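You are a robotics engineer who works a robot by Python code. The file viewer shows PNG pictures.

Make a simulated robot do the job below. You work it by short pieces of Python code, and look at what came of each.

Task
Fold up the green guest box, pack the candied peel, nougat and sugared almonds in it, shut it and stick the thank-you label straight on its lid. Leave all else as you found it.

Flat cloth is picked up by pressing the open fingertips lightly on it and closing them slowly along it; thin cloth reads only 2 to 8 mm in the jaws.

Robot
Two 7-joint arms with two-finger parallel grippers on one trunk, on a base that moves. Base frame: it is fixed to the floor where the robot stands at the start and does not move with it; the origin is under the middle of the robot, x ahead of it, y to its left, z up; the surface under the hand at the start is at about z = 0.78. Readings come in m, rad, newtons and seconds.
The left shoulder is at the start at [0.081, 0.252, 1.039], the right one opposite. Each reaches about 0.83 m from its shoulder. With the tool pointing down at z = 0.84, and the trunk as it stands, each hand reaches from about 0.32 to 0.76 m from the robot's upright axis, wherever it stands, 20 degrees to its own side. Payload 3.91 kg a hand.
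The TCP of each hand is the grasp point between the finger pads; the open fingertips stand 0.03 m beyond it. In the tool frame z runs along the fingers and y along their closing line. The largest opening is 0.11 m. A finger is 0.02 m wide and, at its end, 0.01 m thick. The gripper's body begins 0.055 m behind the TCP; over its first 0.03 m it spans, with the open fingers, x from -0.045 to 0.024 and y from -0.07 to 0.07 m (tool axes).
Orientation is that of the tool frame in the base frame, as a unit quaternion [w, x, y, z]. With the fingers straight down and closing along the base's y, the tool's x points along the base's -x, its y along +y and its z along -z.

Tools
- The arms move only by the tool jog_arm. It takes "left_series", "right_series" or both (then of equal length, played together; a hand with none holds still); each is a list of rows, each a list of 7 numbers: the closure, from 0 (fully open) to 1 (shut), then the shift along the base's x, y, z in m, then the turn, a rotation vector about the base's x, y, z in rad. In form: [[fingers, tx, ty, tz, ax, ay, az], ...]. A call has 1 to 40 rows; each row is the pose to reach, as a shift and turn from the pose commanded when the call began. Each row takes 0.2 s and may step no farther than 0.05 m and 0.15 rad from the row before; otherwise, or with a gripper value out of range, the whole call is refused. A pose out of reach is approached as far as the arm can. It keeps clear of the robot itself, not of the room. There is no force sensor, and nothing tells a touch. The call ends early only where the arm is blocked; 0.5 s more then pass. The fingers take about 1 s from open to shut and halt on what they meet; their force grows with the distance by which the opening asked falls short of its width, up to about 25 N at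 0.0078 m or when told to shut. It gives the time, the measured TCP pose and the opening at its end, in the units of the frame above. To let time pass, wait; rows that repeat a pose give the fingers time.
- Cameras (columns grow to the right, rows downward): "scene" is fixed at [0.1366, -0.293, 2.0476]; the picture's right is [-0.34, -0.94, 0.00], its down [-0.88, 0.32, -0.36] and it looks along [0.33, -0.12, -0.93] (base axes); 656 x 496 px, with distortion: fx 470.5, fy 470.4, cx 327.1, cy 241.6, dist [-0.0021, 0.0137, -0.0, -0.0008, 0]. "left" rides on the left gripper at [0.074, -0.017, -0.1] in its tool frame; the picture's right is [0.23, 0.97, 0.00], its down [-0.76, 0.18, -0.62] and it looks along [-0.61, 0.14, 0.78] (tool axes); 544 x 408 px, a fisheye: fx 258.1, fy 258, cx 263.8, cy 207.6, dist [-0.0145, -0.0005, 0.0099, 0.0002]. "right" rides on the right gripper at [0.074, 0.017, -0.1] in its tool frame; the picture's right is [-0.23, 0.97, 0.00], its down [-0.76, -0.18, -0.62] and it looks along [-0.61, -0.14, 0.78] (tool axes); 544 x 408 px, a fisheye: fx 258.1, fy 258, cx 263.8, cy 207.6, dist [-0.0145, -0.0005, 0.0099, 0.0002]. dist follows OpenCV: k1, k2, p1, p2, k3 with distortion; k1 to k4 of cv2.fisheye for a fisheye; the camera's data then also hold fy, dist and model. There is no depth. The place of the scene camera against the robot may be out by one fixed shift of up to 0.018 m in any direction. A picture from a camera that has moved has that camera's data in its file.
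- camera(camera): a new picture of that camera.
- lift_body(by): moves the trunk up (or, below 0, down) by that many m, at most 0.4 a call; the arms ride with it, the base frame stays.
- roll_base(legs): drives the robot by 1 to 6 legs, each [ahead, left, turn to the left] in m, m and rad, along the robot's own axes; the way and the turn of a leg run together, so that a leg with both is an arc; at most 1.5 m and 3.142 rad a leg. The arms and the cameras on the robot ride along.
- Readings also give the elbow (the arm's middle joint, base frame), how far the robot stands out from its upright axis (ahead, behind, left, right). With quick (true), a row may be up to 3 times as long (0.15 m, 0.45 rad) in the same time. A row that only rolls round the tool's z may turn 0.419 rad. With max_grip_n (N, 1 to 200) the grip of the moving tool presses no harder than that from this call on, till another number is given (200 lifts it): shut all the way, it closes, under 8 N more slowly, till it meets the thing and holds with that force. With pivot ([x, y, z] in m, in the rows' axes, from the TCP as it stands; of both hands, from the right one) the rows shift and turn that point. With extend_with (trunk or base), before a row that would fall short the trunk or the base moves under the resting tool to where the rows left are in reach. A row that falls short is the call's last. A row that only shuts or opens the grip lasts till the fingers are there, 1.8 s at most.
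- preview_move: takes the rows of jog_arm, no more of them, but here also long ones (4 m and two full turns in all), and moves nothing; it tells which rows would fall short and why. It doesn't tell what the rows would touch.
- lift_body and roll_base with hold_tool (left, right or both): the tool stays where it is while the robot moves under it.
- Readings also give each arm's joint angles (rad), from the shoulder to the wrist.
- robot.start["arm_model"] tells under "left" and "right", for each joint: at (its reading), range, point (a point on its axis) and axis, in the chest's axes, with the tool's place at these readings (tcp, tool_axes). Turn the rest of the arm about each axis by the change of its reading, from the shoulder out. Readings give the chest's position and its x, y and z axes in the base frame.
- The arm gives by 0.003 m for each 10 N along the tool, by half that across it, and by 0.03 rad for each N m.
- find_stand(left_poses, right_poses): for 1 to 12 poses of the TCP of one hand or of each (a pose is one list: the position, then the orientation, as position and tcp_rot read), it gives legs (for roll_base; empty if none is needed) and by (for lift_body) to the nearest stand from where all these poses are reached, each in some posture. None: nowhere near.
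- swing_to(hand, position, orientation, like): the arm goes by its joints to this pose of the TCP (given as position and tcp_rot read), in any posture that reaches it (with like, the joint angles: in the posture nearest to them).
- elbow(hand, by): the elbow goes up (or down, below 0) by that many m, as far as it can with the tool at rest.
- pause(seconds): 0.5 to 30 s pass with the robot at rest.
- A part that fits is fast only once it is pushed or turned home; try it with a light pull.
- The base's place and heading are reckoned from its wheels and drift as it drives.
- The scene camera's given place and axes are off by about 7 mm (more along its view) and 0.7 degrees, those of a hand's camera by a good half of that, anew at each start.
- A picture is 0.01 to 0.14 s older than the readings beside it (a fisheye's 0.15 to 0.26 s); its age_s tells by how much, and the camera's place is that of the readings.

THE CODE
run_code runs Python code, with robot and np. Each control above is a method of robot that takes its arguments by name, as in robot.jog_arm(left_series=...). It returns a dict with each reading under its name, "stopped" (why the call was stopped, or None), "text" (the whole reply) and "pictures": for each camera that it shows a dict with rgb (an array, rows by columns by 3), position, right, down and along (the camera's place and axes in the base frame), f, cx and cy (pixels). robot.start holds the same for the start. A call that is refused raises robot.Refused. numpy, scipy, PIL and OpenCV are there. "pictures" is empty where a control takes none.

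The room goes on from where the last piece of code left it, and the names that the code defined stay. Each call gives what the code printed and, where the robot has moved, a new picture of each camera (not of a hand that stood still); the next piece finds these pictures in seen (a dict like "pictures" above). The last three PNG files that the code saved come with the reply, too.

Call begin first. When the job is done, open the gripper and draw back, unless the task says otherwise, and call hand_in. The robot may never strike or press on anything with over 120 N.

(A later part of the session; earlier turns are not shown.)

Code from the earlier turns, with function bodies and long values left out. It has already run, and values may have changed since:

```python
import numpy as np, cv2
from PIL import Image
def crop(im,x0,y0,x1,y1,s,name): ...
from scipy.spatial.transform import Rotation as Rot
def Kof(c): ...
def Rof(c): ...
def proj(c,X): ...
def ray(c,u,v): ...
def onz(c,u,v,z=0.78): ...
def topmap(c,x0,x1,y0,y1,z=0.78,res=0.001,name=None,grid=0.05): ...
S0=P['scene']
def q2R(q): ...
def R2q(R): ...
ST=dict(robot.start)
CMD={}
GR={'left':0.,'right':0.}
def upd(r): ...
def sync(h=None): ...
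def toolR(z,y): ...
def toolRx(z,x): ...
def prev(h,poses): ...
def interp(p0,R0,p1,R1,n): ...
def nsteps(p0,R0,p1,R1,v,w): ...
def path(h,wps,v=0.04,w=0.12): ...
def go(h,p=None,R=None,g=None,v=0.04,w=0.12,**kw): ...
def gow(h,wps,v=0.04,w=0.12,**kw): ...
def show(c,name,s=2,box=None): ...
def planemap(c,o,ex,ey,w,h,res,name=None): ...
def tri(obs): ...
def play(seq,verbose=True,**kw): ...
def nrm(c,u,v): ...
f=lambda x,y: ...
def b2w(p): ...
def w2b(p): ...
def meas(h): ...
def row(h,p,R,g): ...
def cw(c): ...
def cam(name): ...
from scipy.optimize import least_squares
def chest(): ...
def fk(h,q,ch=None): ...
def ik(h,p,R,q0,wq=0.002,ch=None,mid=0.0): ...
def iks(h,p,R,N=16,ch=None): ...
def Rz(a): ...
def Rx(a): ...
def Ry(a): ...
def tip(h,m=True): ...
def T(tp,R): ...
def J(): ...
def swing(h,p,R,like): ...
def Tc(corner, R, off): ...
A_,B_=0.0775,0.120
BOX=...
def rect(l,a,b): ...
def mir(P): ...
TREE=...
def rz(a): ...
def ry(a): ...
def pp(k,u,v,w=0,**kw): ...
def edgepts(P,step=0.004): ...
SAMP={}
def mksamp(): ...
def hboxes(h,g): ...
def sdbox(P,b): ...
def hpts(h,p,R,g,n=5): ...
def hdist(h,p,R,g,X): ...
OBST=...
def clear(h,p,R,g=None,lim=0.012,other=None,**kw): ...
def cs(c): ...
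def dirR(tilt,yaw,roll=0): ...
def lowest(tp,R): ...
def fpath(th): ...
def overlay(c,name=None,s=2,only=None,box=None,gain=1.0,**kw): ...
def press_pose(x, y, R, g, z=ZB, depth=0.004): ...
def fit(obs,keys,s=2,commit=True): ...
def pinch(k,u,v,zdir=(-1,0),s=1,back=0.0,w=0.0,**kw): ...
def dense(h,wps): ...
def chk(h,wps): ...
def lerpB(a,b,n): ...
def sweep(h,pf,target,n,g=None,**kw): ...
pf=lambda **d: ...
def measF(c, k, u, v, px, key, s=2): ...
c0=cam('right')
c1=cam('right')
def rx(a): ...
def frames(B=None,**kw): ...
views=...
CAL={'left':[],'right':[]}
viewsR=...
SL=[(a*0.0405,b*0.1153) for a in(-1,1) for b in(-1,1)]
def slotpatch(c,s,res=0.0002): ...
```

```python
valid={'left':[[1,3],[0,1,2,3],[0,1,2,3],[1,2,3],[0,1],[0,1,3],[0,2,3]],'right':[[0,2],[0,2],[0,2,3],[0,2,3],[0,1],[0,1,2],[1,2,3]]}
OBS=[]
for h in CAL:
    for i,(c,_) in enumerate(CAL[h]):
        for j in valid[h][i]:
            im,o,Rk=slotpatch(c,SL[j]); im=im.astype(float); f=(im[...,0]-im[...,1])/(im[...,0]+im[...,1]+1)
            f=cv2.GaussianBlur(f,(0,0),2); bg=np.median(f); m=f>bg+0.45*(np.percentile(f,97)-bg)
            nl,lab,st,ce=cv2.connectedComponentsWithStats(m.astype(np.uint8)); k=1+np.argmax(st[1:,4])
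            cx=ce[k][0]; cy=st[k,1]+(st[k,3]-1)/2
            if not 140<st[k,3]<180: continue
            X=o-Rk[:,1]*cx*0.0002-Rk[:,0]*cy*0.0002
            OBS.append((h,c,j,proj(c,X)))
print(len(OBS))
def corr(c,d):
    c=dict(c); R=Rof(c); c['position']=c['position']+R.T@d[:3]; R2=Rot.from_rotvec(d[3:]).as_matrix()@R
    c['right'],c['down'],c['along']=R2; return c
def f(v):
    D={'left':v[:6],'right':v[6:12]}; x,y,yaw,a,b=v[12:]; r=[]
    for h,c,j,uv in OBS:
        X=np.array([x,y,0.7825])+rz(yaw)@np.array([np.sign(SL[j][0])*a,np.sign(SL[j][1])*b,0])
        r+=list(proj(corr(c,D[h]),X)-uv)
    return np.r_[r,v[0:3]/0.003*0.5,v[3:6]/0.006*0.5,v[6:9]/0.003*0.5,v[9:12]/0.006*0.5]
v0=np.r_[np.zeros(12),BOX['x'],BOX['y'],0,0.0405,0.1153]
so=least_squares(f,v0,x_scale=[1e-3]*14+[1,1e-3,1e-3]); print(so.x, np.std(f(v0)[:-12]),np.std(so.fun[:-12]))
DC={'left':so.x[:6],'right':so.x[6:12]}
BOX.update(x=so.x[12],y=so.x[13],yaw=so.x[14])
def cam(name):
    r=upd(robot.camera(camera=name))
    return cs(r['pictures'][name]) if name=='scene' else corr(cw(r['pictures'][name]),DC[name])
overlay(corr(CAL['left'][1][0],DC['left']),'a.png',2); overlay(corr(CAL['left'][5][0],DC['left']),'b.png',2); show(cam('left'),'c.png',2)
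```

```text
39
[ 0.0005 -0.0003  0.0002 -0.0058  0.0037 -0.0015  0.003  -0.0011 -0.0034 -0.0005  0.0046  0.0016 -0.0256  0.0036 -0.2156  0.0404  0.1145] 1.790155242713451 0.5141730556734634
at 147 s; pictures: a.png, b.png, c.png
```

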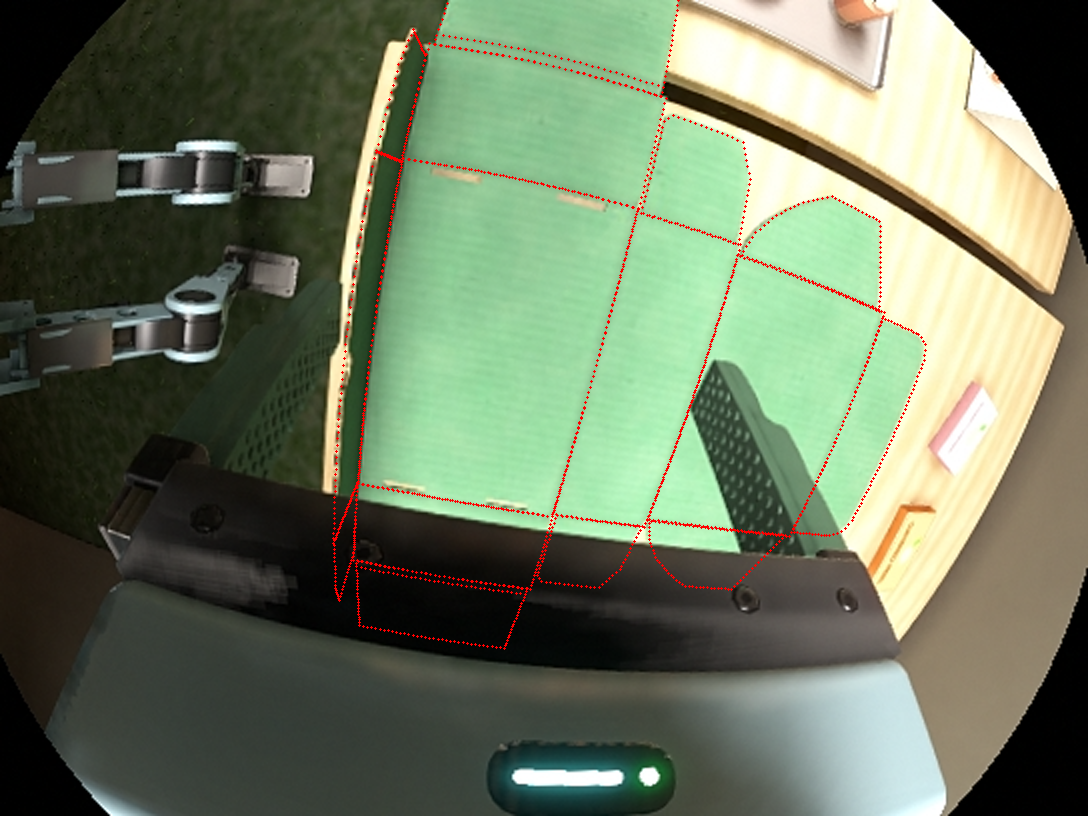

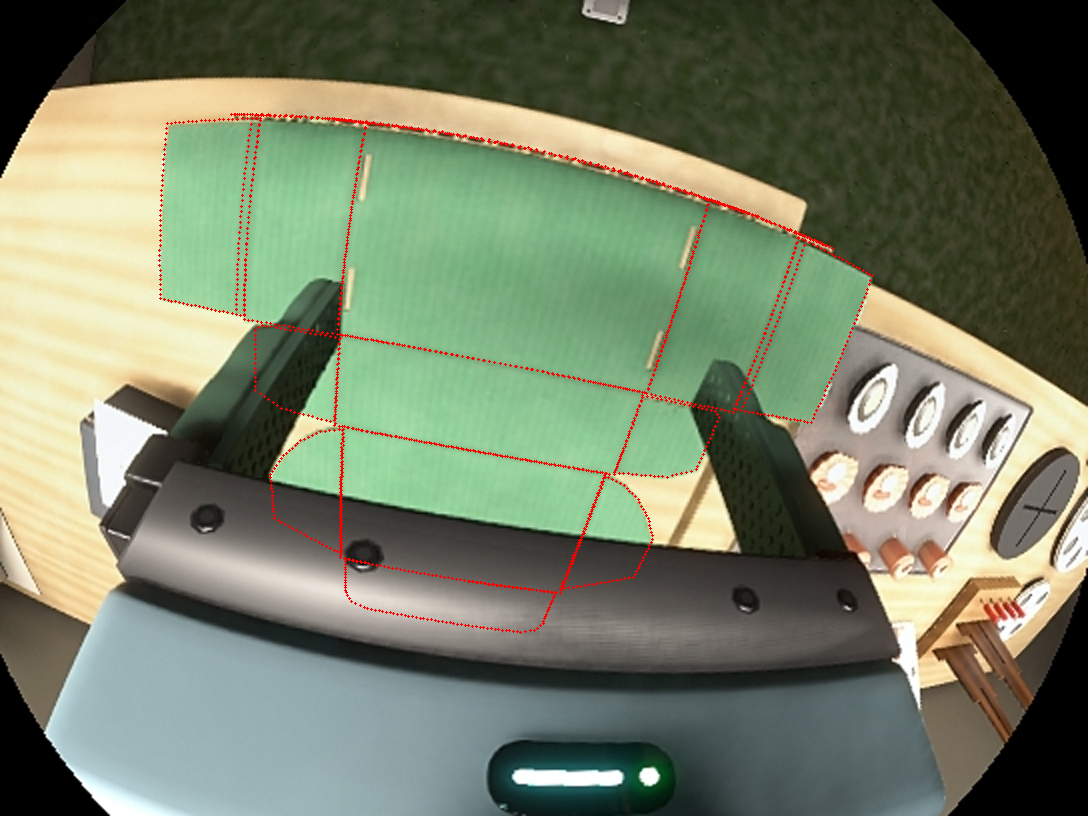

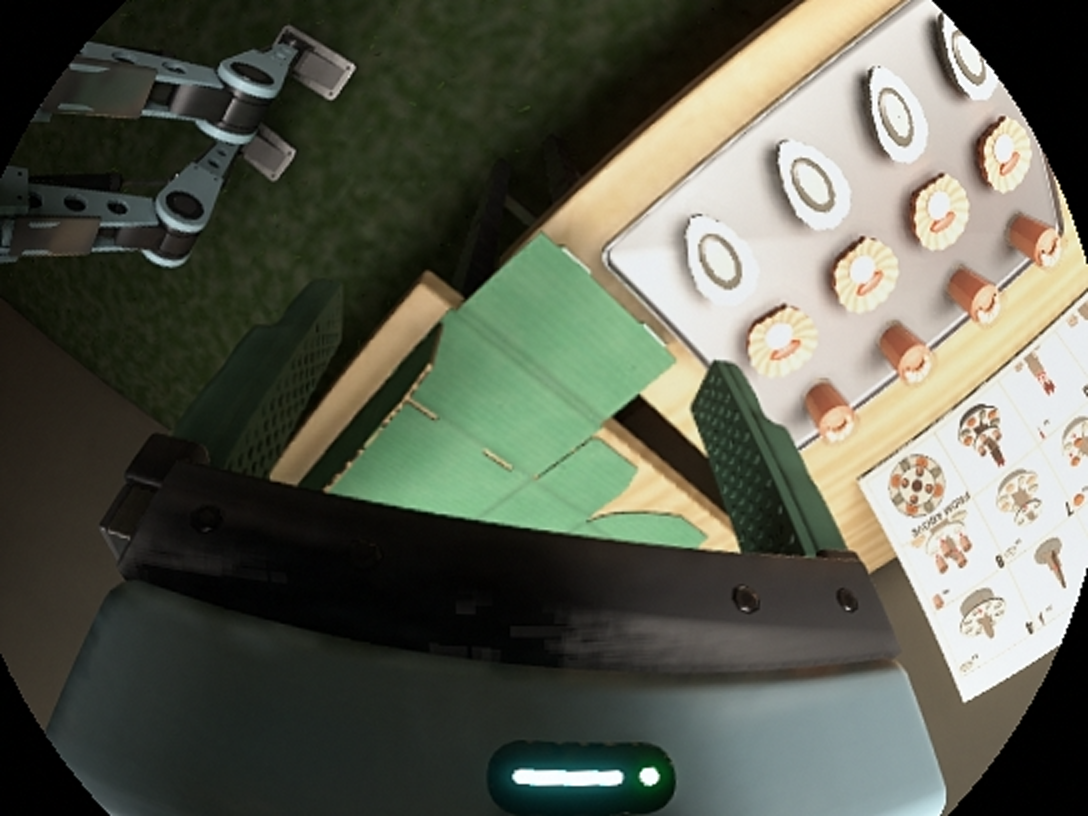

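```python
def t2(*o): 
    X,r=tri([(c,(u+.5)/s-.5,(v+.5)/s-.5) for c,u,v,s in o]); print(X,r); return X
v5=corr(CAL['left'][5][0],DC['left']); cc=cam('left')
t2((v5,903,568,2),(cc,915,368,2)); t2((v5,836,472,2),(cc,772,332,2))
S0c=cs(S0)
t2((v5,126,385,2),(S0c,60*4+928,80*4+697,4))
t2((v5,80,425,2),(S0c,60*4+917,80*4+660,4))
t2((v5,96,400,2),(S0c,60*4+866,80*4+682,4))
show(corr(CAL['right'][4][0],DC['right']),'a.png',2); show(corr(CAL['right'][2][0],DC['right']),'b.png',2); show(corr(CAL['right'][6][0],DC['right']),'c.png',2)
```

```text
[0.1352 0.4287 0.8598] [array([-0.6, -4. ]), array([3.8, 4.3])]
[0.0915 0.3548 0.7727] [array([-0.2, -2.2]), array([2. , 1.9])]
[ 0.1369 -0.3334  0.7804] [array([0.2, 1.3]), array([-0.1,  0.8])]
[ 0.1366 -0.3312  0.8548] [array([0.3, 1.3]), array([-0.1,  0.8])]
[ 0.109  -0.3066  0.852 ] [array([0.1, 0.9]), array([-0. ,  0.5])]
at 147 s; pictures: a.png, b.png, c.png
```

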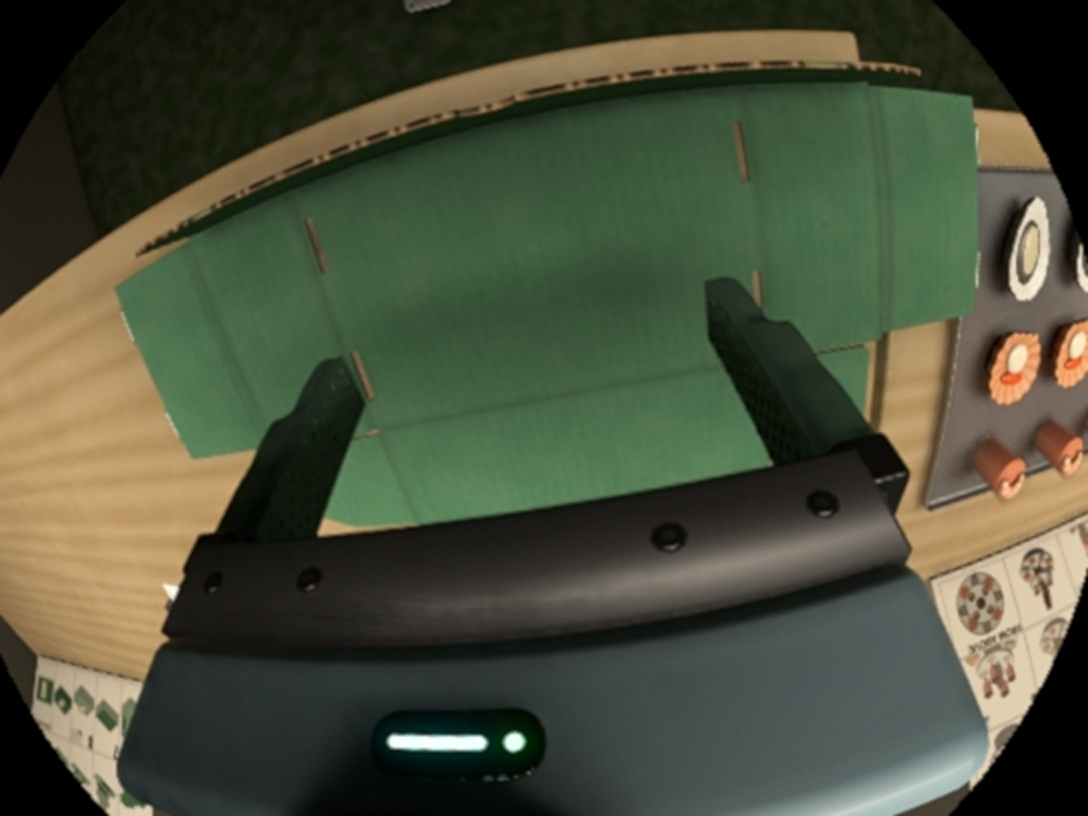

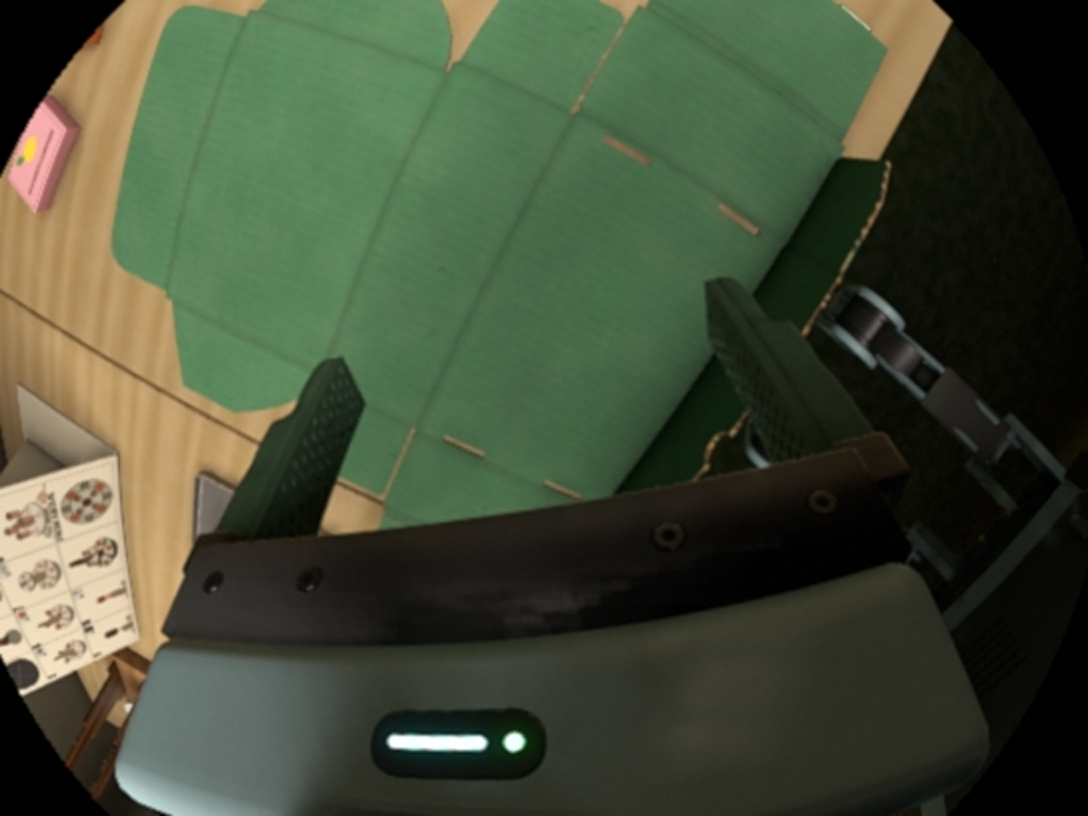

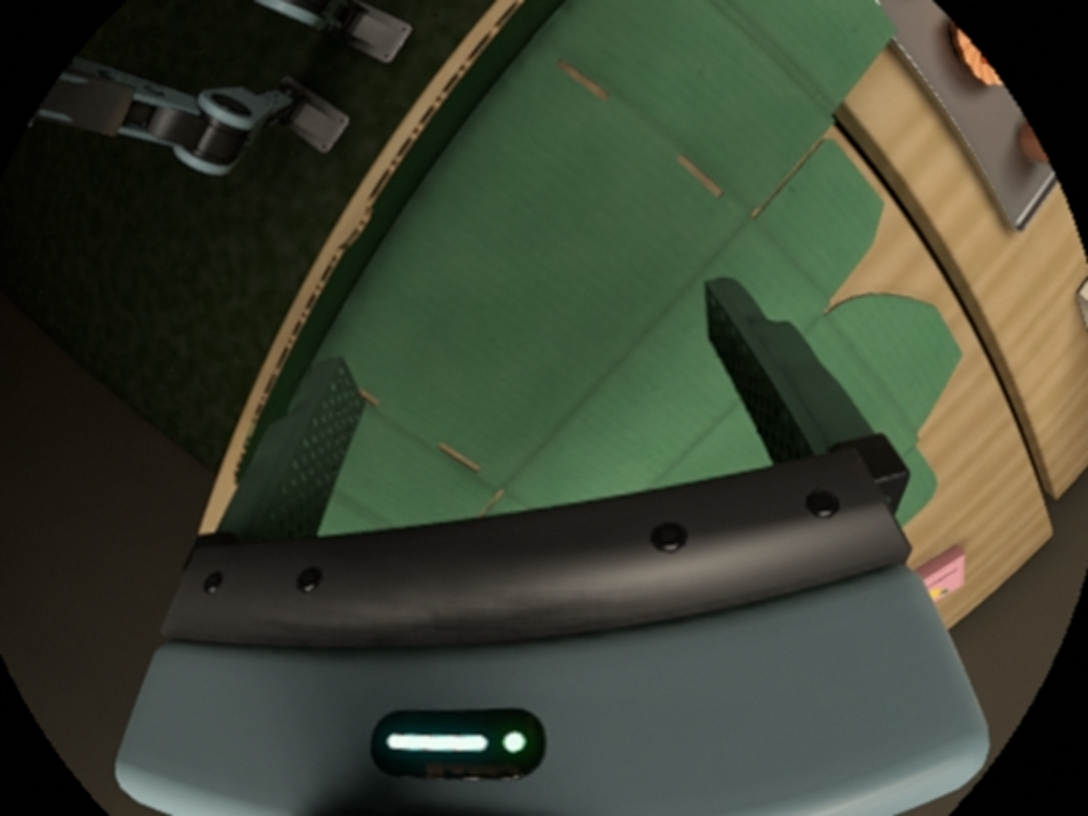

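```python
def hboxes(h,g):
    w=0.055*(1-g); cy=-0.017 if h=='left' else 0.017; o={}
    for s,nm in((1,'+'),(-1,'-')):
        f=lambda a,b:sorted([s*a,s*b])
        o['tip'+nm]=[(-.01,.01),f(w,w+.01),(0,.03)]; o['root'+nm]=[(-.011,.011),f(w,w+.0135),(-.045,0)]; o['car'+nm]=[(-.014,.014),f(w,w+.015),(-.058,-.045)]
    o['body']=[(-.024,.024),(-.057,.057),(-.11,-.055)]; o['bump']=[(-.045,-.024),(-.03,.03),(-.11,-.055)]
    o['flange']=[(-.035,.035),(-.035,.035),(-.15,-.11)]; o['wrist']=[(-.045,.045),(-.045,.045),(-.235,-.15)]
    o['cam']=[(.055,.10),(cy-.018,cy+.018),(-.135,-.088)]; o['brk']=[(.02,.06),(cy-.01,cy+.01),(-.135,-.115)]
    return {k:np.array(v) for k,v in o.items()}
OBST['disp']=np.array([(0.105,0.28),(-0.355,-0.21),(0.78,0.857)])
def hold(xf,h,pitch=0,roll=0,yaw=0,yf=0.004,**kw):
    # pose of the base from the middle of its front crease
    R=rz(yaw)@ry(pitch)@rx(roll); c=np.array([xf,yf,0.7814+h])+R@np.array([A_,0,0])
    return dict(x=c[0],y=c[1],z=c[2],pitch=pitch,roll=roll,yaw=yaw,**kw)
def boxclear(**kw):
    res={}
    for k,(o,Rk) in frames(**kw).items():
        X=SAMP[k]@Rk.T+o
        for n_,b in OBST.items():
            d=sdbox(X,b).min()
            if d<0.012 and not(n_=='table' and d>-0.001): res[k+'/'+n_]=round(float(d)*1000,1)
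    return res
aa=np.radians(18)
pl=lambda back=0,**d: pinch('KL',0.014,-0.048,zdir=(-np.cos(aa),np.sin(aa)),s=1,back=back,**d)
pr=lambda back=0,**d: pinch('F',0.030,0.03,s=-1,back=back,**d)
states=[hold(-0.11,0.15,18,8,8,K=0),hold(-0.11,0.11,0,5,5,K=30),hold(-0.105,0.04,-5,0,0,K=65),hold(-0.105,0,0,0,0,K=85),hold(-0.105,0,0,0,0,K=110),hold(-0.105,0,0,0,0,K=130)]
for s in states: print(clear('left',*pl(**s),g=1,other=(*pr(**s),1),**s),boxclear(**s))
o=iks('left',*pl(**states[0]),N=10)
chk('left',[pl(0.07,**states[0])]+[pl(**s) for s in states]); chk('right',[pr(**s) for s in states[:4]])
```

```text
{'K': (9.2, 'tip+'), 'KL': (-1.2, 'root+')} {'tuck/table': -1.5}
{'K': (9.2, 'tip+'), 'KL': (-1.2, 'tip+')} {}
{'K': (9.2, 'tip+'), 'KL': (-1.2, 'root+')} {}
{'K': (9.2, 'tip+'), 'KL': (-1.2, 'root+')} {'IL/tray': 2.0}
{'K': (9.2, 'tip+'), 'KL': (-1.2, 'tip-')} {'IL/tray': 2.0}
{'K': (9.2, 'tip+'), 'KL': (-1.2, 'root-'), 'RL': (11.6, 'body'), 'IL': (2.2, 'body'), 'tray': -0.9} {'IL/tray': 2.0}
[ 1.48  0.34 -0.01  0.37  1.61 -1.91 -2.97] 0.018 0.17 elb [-0.2   0.34  0.99] wr [0.08 0.44 0.91]
[ 1.45  0.23  0.01  0.41  1.57 -1.91 -2.97] 0.007 0.07 elb [-0.2   0.31  0.98] wr [0.1  0.38 0.9 ]
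[ 1.25  0.32 -0.1   1.18  1.57 -1.7  -2.97] 0.027 0.42 elb [-0.24  0.33  0.93] wr [0.06 0.35 1.01]
[ 1.84  0.56 -1.89  0.81 -0.05  1.33 -1.58] 0.0 0.0 elb [-0.19  0.39  1.07] wr [0.09 0.34 0.94]
[ 1.74  0.61 -1.83  0.9  -0.08  1.18 -1.9 ] 0.0 0.0 elb [-0.21  0.4   1.04] wr [0.06 0.34 0.9 ]
[ 1.65  0.78 -1.7   1.21 -0.14  0.91 -2.31] 0.0 0.0 elb [-0.24  0.45  1.03] wr [0.01 0.34 0.89]
[ 1.51  0.85 -1.56  1.34 -0.15  0.79 -2.7 ] 0.0 0.0 elb [-0.27  0.46  1.01] wr [-0.02  0.34  0.87]
[ 2.01  0.25 -1.45  1.48  1.89 -1.7  -0.43] 0.0 0.0 elb [-0.16 -0.32  1.13] wr [-0.02 -0.05  1.16]
[ 2.    0.32 -1.52  1.8   1.58 -1.54 -0.19] 0.0 0.0 elb [-0.16 -0.35  1.12] wr [-0.1  -0.05  1.14]
[ 1.93  0.27 -1.64  1.81  1.37 -1.5  -0.02] 0.0 0.0 elb [-0.16 -0.33  1.1 ] wr [-0.12 -0.03  1.07]
[ 1.86  0.25 -1.67  1.7   1.39 -1.46 -0.11] 0.0 0.0 elb [-0.16 -0.33  1.07] wr [-0.1  -0.03  1.03]
at 147 s; pictures: none, as the robot has not moved
```

```python
states=[hold(-0.17,0.15,18,8,8,K=0),hold(-0.14,0.11,0,5,5,K=30),hold(-0.11,0.04,-5,0,0,K=65),hold(-0.105,0,0,0,0,K=85),hold(-0.105,0,0,0,0,K=110),hold(-0.105,0,0,0,0,K=130)]
def chk(h,wps,q=None):
    q=np.array(ST[h+'_joint angles'] if q is None else q)
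    for p,R in wps:
        q,e,a,pts=ik(h,p,R,q); print(np.round(q,2),round(e,3),round(a,2),'elb',np.round(pts[3],2),'wr',np.round(pts[5],2))
    return q
chk('left',[pl(0.07,**states[0])]+[pl(**s) for s in states],q=[1.9,0.6,-1.9,0.9,0,1.3,-0.4]); 
print(pl(0.07,**states[0])[0],pl(0.07,**states[0])[1].as_matrix())
prev('right',[pr(0.06),pr()]+[pr(**s) for s in states[:4]])
```

```text
[ 1.71  0.58 -1.88  0.51  0.14  1.81 -0.17] 0.0 0.0 elb [-0.21  0.39  1.03] wr [0.07 0.44 0.9 ]
[ 1.75  0.65 -1.88  0.89  0.13  1.52 -0.19] 0.0 0.0 elb [-0.21  0.41  1.04] wr [0.05 0.38 0.89]
[ 1.87  0.65 -1.79  0.91 -0.11  1.41 -0.79] 0.0 0.0 elb [-0.2   0.41  1.08] wr [0.09 0.36 0.98]
[ 1.76  0.6  -1.67  0.86 -0.24  1.32 -1.5 ] 0.0 0.0 elb [-0.2   0.4   1.05] wr [0.08 0.34 0.94]
[ 1.65  0.62 -1.62  0.9  -0.28  1.19 -1.81] 0.0 0.0 elb [-0.22  0.4   1.02] wr [0.06 0.34 0.9 ]
[ 1.54  0.78 -1.49  1.21 -0.33  0.93 -2.2 ] 0.0 0.0 elb [-0.25  0.45  1.01] wr [0.01 0.34 0.89]
[ 1.38  0.84 -1.35  1.34 -0.35  0.81 -2.58] 0.0 0.0 elb [-0.28  0.46  0.99] wr [-0.02  0.34  0.87]
[0.0287 0.2585 0.8891] [[ 0.9251  0.3224 -0.2005]
 [-0.179  -0.0952 -0.9792]
 [-0.3348  0.9418 -0.0304]]
every row is in reach
at 147 s; pictures: scene
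```

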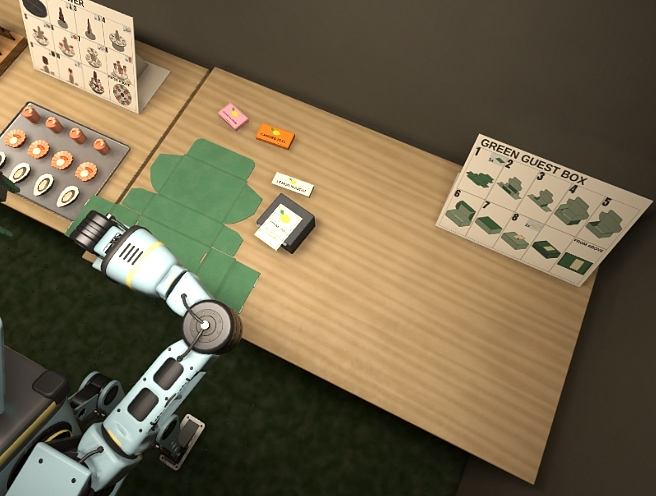

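```python
p,R=pl(0.07,**states[0]); p=np.array([0.0,0.27,1.06])
q,e,a,pts=ik('left',p,R,[2.2,0.7,-1.9,0.9,0.1,1.6,-0.2]); print(q,e,a)
go('left',[-0.10,0.30,1.08],None,0.6)
swing('left',p,R,q); J()
gow('right',[(*pr(0.06),0.7),(*pr(),0.7)],v=0.02); go('right',g=1.0)
```

```text
[ 2.1553  0.9281 -2.0114  1.1555  0.1777  1.5731  0.0515] 9.85460556509721e-06 0.000103945779466898
left at [-0.1012  0.2987  1.0816] err mm [-1.2 -1.3  1.6] ang [-0.008 -0.001  0.002] open 0.0442
left [-0.0009  0.2696  1.0598] [ 2.115  0.935 -1.943  1.155  0.141  1.571  0.079]
L [ 2.115  0.935 -1.943  1.155  0.141  1.571  0.079] [-0.2584  0.4832  1.1401] 
R [ 2.115  0.333 -1.553  1.805  1.648 -1.595 -0.098] [-0.163  -0.3517  1.1583]
right at [-0.1013 -0.0259  0.8418] err mm [0.9 0.2 0.4] ang [ 0.    -0.    -0.005] open 0.0333
right at [-0.1015 -0.0261  0.8416] err mm [0.7 0.1 0.2] ang [ 0.    -0.    -0.005] open 0.0027
at 156 s; pictures: scene, right, left
```

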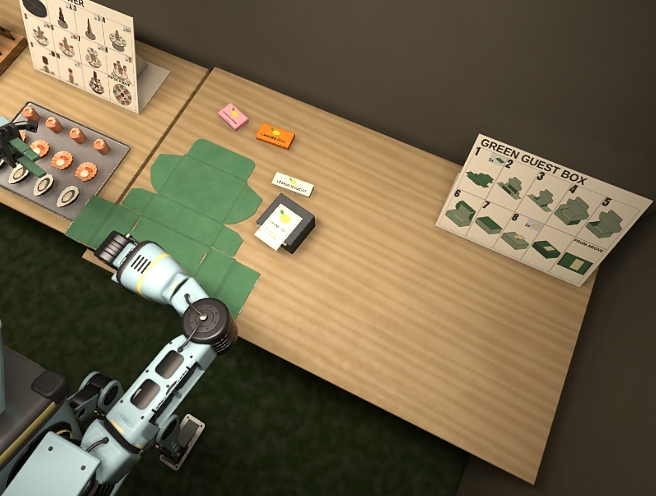

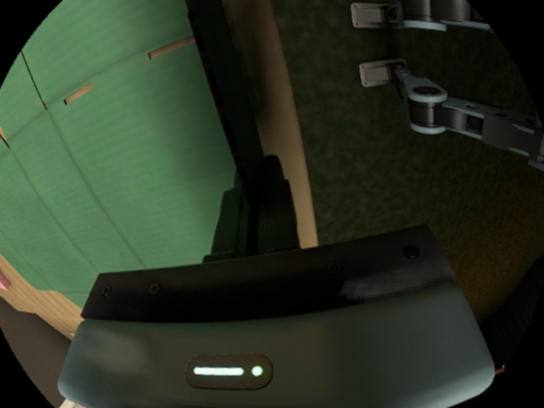

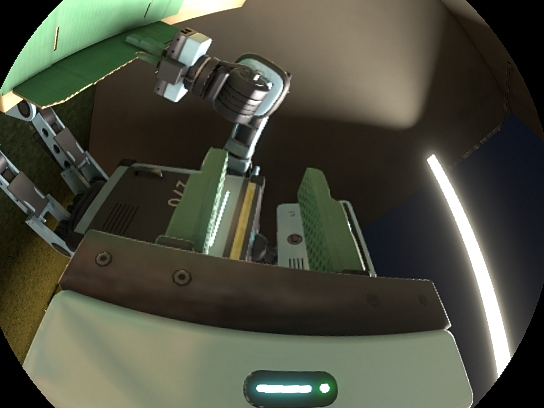

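```python
sweep('right',pr,hold(-0.13,0.05,6.2,0,0),6,v=0.02)
sweep('right',pr,states[0],12,v=0.02)
overlay(cam('left'),'a.png',2); overlay(cam('right'),'b.png',2,gain=1.5); overlay(cam('scene'),'c.png',4,box=(20,100,320,340));
```

```text
right at [-0.1232 -0.0257  0.8899] err mm [-0.7  0.3 -1. ] ang [-0.004 -0.006 -0.005] open 0.0025
right at [-0.1469 -0.0322  0.9828] err mm [-0.1 -1.1 -0.8] ang [-0.008  0.    -0.005] open 0.0025
at 161 s; pictures: scene, right, a.png, b.png, c.png
```

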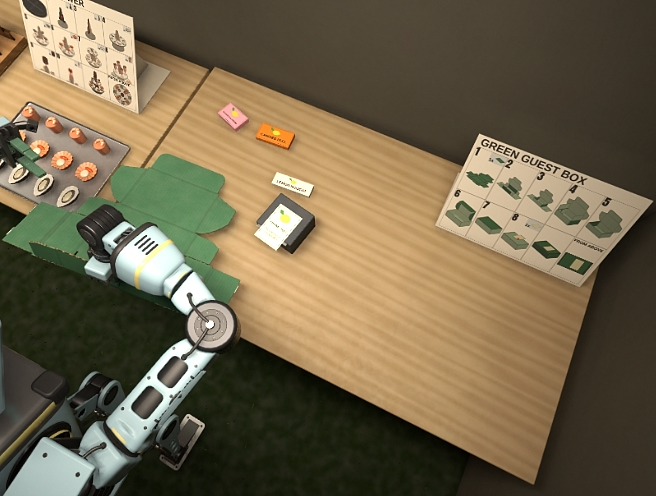

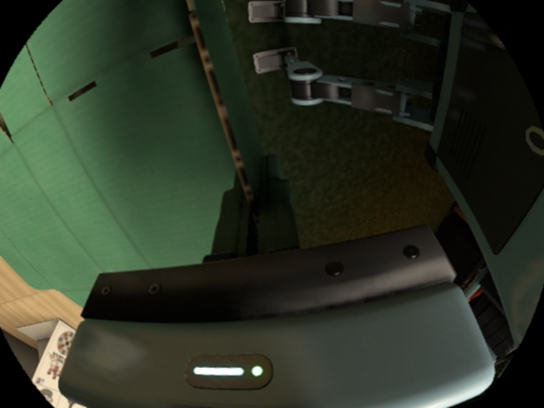

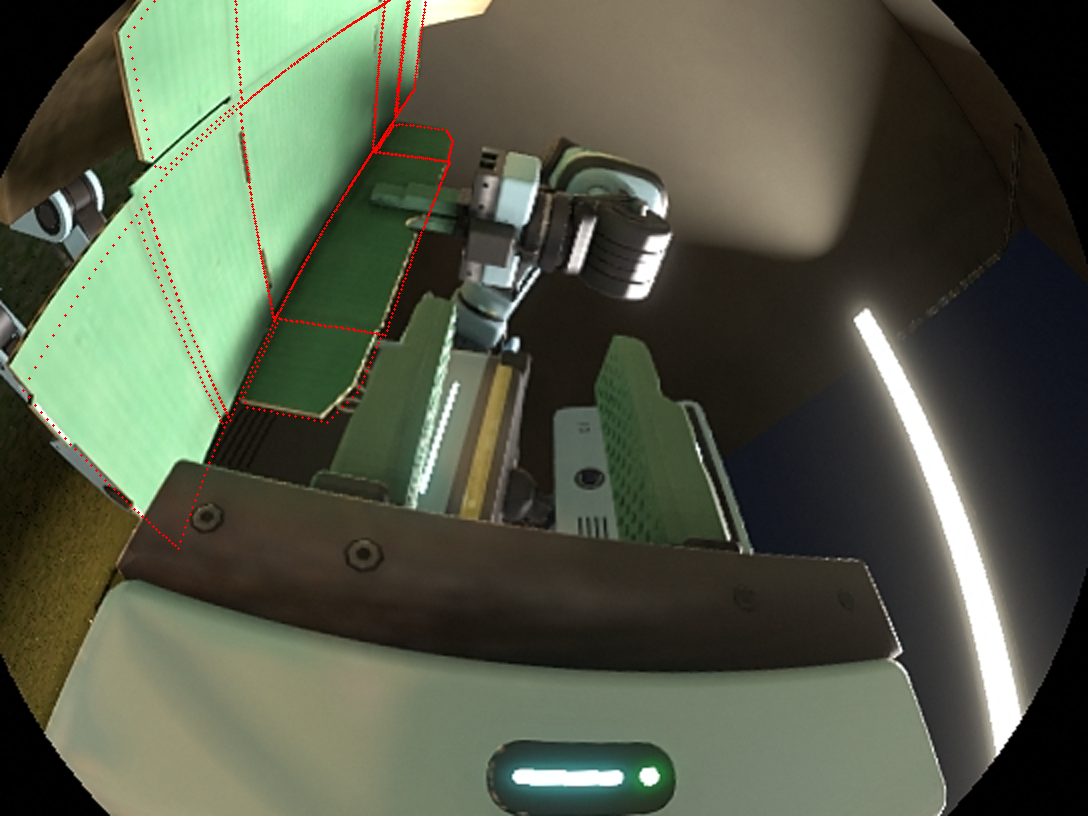

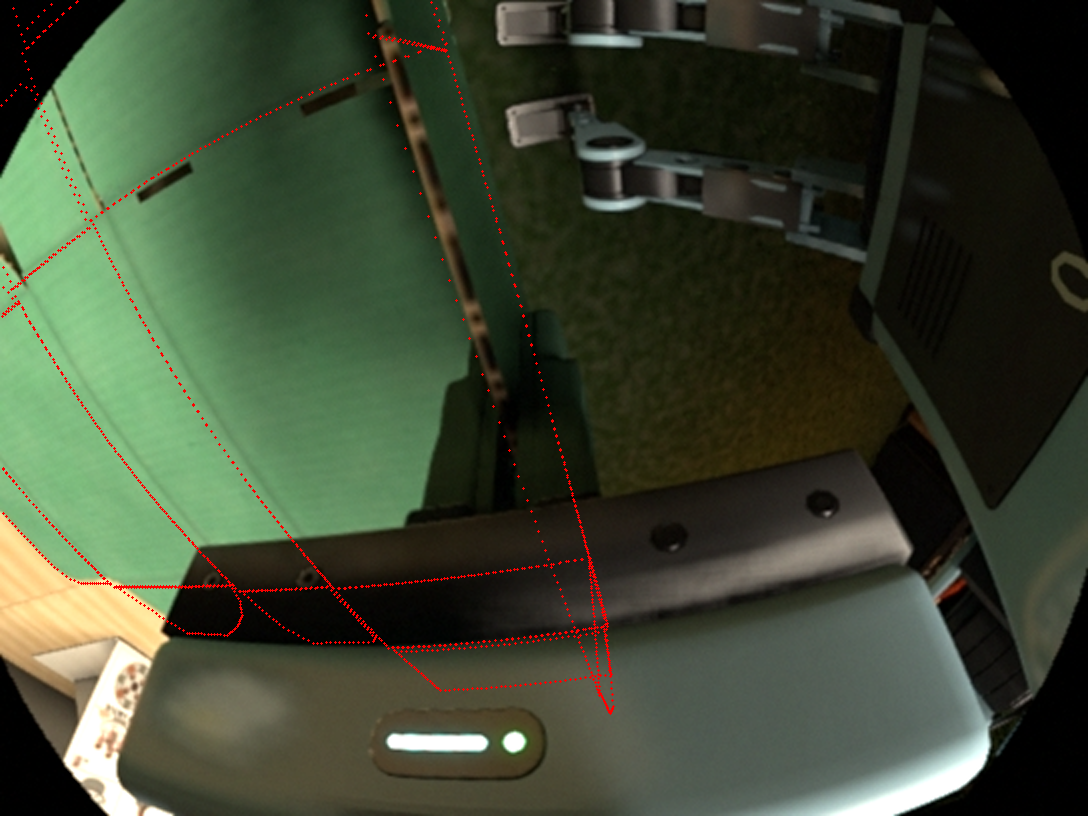

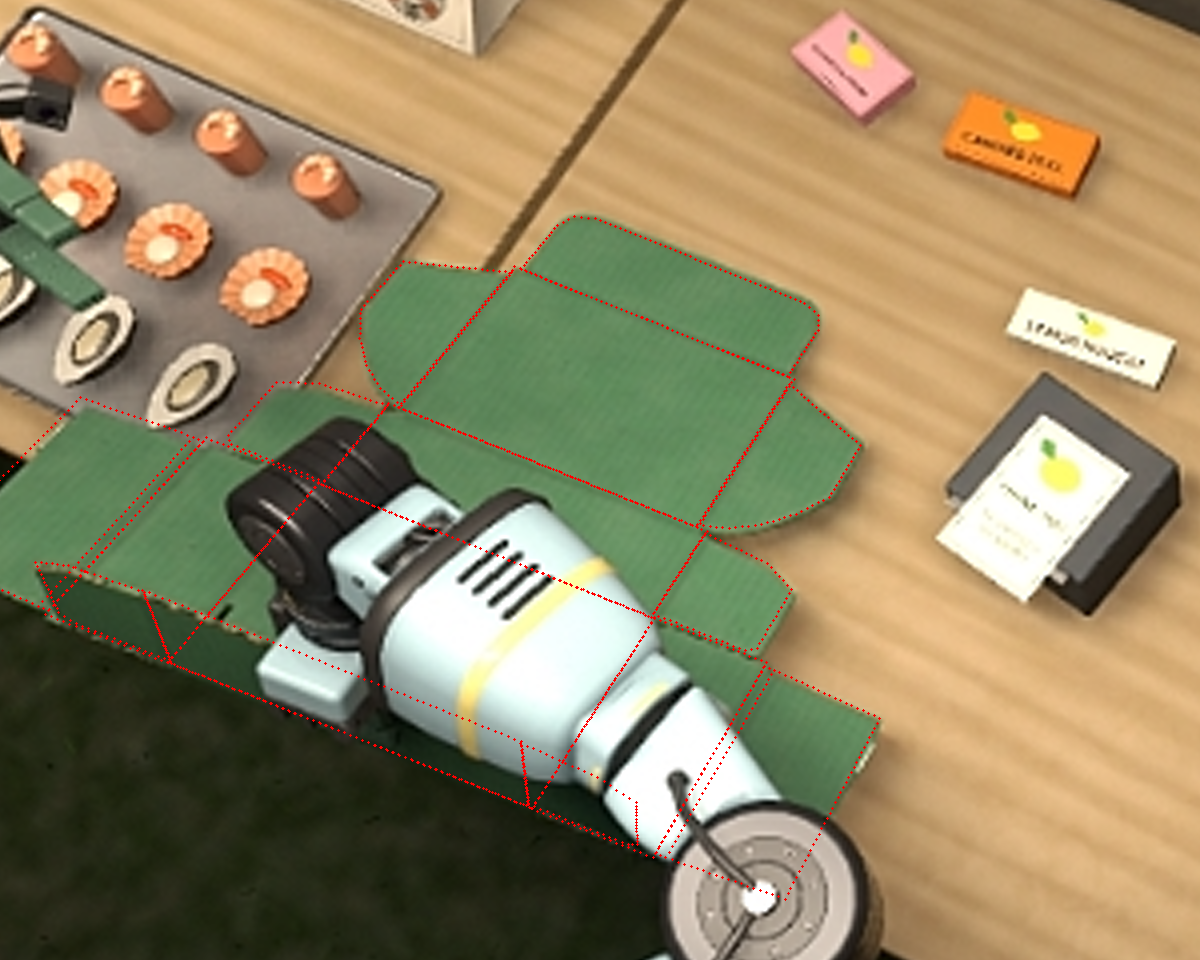

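```python
F0=BOX['F']; 
BOX.update(hold(-0.17,0.15,20,8,8,K=3.0,F=F0-2))
pre=pl(0.08)
wp=[(pre[0]+[0.01,0,0.12],pre[1],0.7),(pre[0]+[0.01,0,0.0],pre[1],0.7),(*pre,0.7)]
print([clear('left',p,R,g) for p,R,g in path('left',wp+[(*pl(),0.7)])])
prev('left',[w[:2] for w in wp]+[pl()])
gow('left',wp,v=0.025); J()
overlay(cam('left'),'a.png',2);
```

```text
[{}, {}, {}, {}, {}, {}, {}, {}]
left hand would fall short: row 2 (row 2: joint 6 at its end (1 is at the shoulder); short by 0.02 m and 0.0 rad; another posture of the arm reaches the last pose; with extend_with the robot looks for a place from which the rows are in reach)
STOPPED None
t: 163.0
left_position: [0.937, 0.1424, 0.9031]
left_tcp_rot: [0.546, 0.677, -0.242, -0.43]
left_opening: 0.033
left_joint angles: [1.672, 0.431, -1.808, 0.164, 0.105, 2.005, -0.126]
left_elbow: [0.8361, 0.3643, 1.0154]
left hand out of reach, approached as far as the arm can: row 8 (row 8: joint 6 at its end (1 is at the shoulder); short by 0.018 m and 0.0 rad)
right_position: [0.5914, 0.0717, 0.9829]
right_tcp_rot: [-0.012, -0.418, 0.891, 0.178]
right_opening: 0.0025
right_joint angles: [2.009, 0.311, -1.464, 1.735, 1.915, -1.63, -0.243]
right_elbow: [0.3553, -0.1351, 1.1288]
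left joints allow a turn about the tool's z of: [2.793, -3.142]
trunk travel left (down, up): [-0.4, 0.114]
robot x, y, heading: [0.3264, 0.3666, -0.817]
stands out: [0.697, 0.291, 0.522, 0.384]
chest position: [0.3574, 0.3375, 1.1457]
chest axes: [[0.611, -0.6509, -0.4504], [0.729, 0.6845, -0.0003], [0.3085, -0.3282, 0.8928]]
Traceback (most recent call last):
  File "code42", line 8, in <module>
    gow('left',wp,v=0.025); J()
    ~~~^^^^^^^^^^^^^^^^^^^
  File "code4", line 36, in gow
    return play({h:path(h,wps,v,w)},**kw)
  File "code8", line 14, in play
    raise RuntimeError('move ended early')
RuntimeError: move ended early
at 163 s; pictures: scene, left
```

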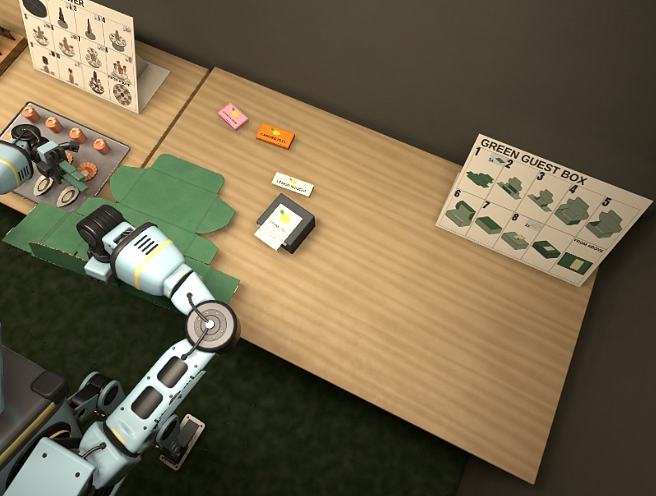

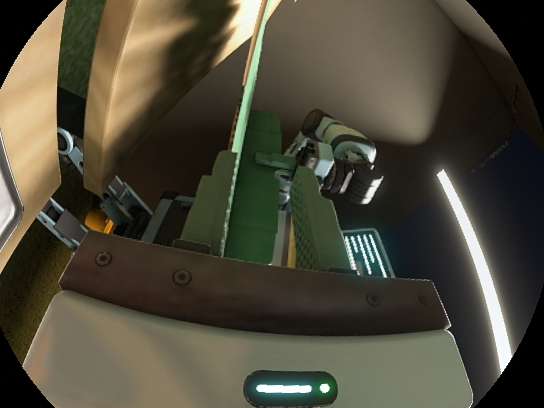

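```python
def ok(h,poses):
    r=robot.preview_move(**{h+'_series':[row(h,p[0],p[1],GR[h]) for p in poses]})
    good='every row is in reach' in r['text']
    if not good: print(r['text'])
    return good
assert ok('left',[pl(0.066),pl()])
go('left',*pl(0.066),v=0.015); J()
c=cam('left'); overlay(c,'a.png',3,box=(150,0,400,280),only=['KL','K','SL','IL','DL','base']);
```

```text
left at [0.027  0.2536 0.8858] err mm [-0.6 -0.4  1. ] ang [-0.002 -0.    -0.004] open 0.033
L [ 1.695  0.567 -1.887  0.51   0.138  1.812 -0.194] [-0.2039  0.3894  1.0257] 
R [ 2.007  0.311 -1.466  1.735  1.915 -1.63  -0.244] [-0.1602 -0.3452  1.1294]
at 164 s; pictures: scene, left, a.png
```

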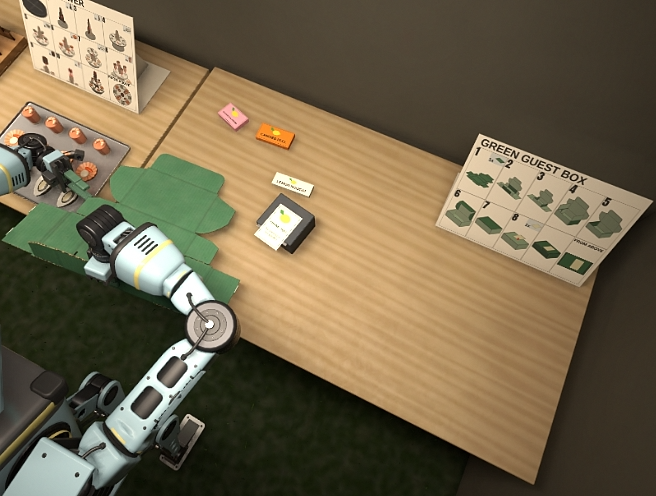

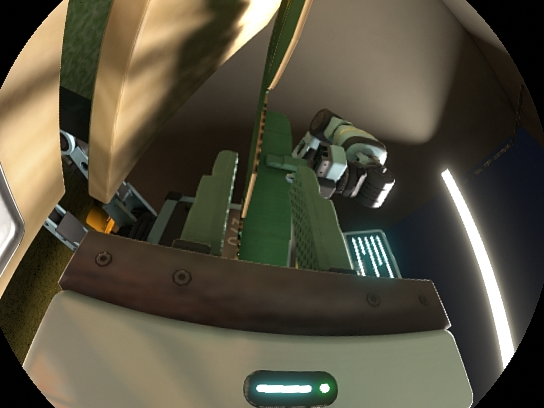

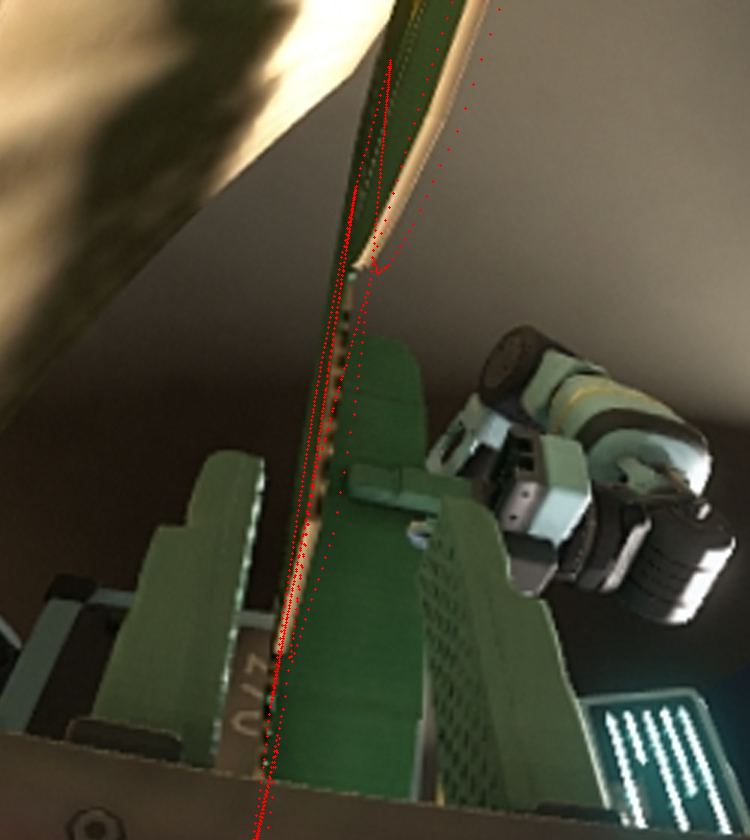

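```python
BOX.update(hold(-0.17,0.15,20.5,8,8,K=2.5,F=F0-2.5))
go('left',*pl(),v=0.012); go('left',g=1.0)
def sweep2(pfl,pfr,target,n,**kw):
    st={k:BOX[k] for k in target}; D=lerpB(st,target,n)
    L=[(*pfl(**d),GR['left']) for d in D]; Rr=[(*pfr(**d),GR['right']) for d in D]
    r=play({'left':L,'right':Rr},**kw); BOX.update(target); return r
sweep2(pl,pr,hold(-0.15,0.13,8,6,6,K=20,F=F0),12)
sweep2(pl,pr,hold(-0.125,0.09,-2,3,3,K=45,F=F0),12); J()
overlay(cam('left'),'a.png',2); overlay(cam('right'),'b.png',2,gain=1.5); overlay(cam('scene'),'c.png',4,box=(20,100,320,340));
```

```text
left at [0.0128 0.1881 0.8811] err mm [-0.6 -1.4  0.8] ang [ 0.006 -0.004 -0.006] open 0.033
left at [0.0129 0.1882 0.8808] err mm [-0.5 -1.2  0.5] ang [ 0.001  0.003 -0.005] open 0.0025
left at [0.044  0.1802 0.9178] err mm [-0.2 -2.2 -0.4] ang [ 0.003  0.011 -0.006] open 0.0025
right at [-0.1387 -0.0306  0.9664] err mm [-1.3  0.3 -0.8] ang [-0.002 -0.002 -0.004] open 0.0025
left at [0.0613 0.1696 0.9261] err mm [ 1.2 -2.  -0.9] ang [0.004 0.01  0.002] open 0.0027
right at [-0.1257 -0.0282  0.9281] err mm [-1.4  0.9 -1.6] ang [-0.005  0.001 -0.008] open 0.0025
L [ 1.845  0.618 -1.744  0.883 -0.178  1.382 -1.056] [-0.1966  0.4008  1.0748] 
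R [ 2.03   0.307 -1.613  1.878  1.534 -1.484 -0.056] [-0.1615 -0.3419  1.1326]
at 172 s; pictures: scene, right, left, a.png, b.png, c.png
```

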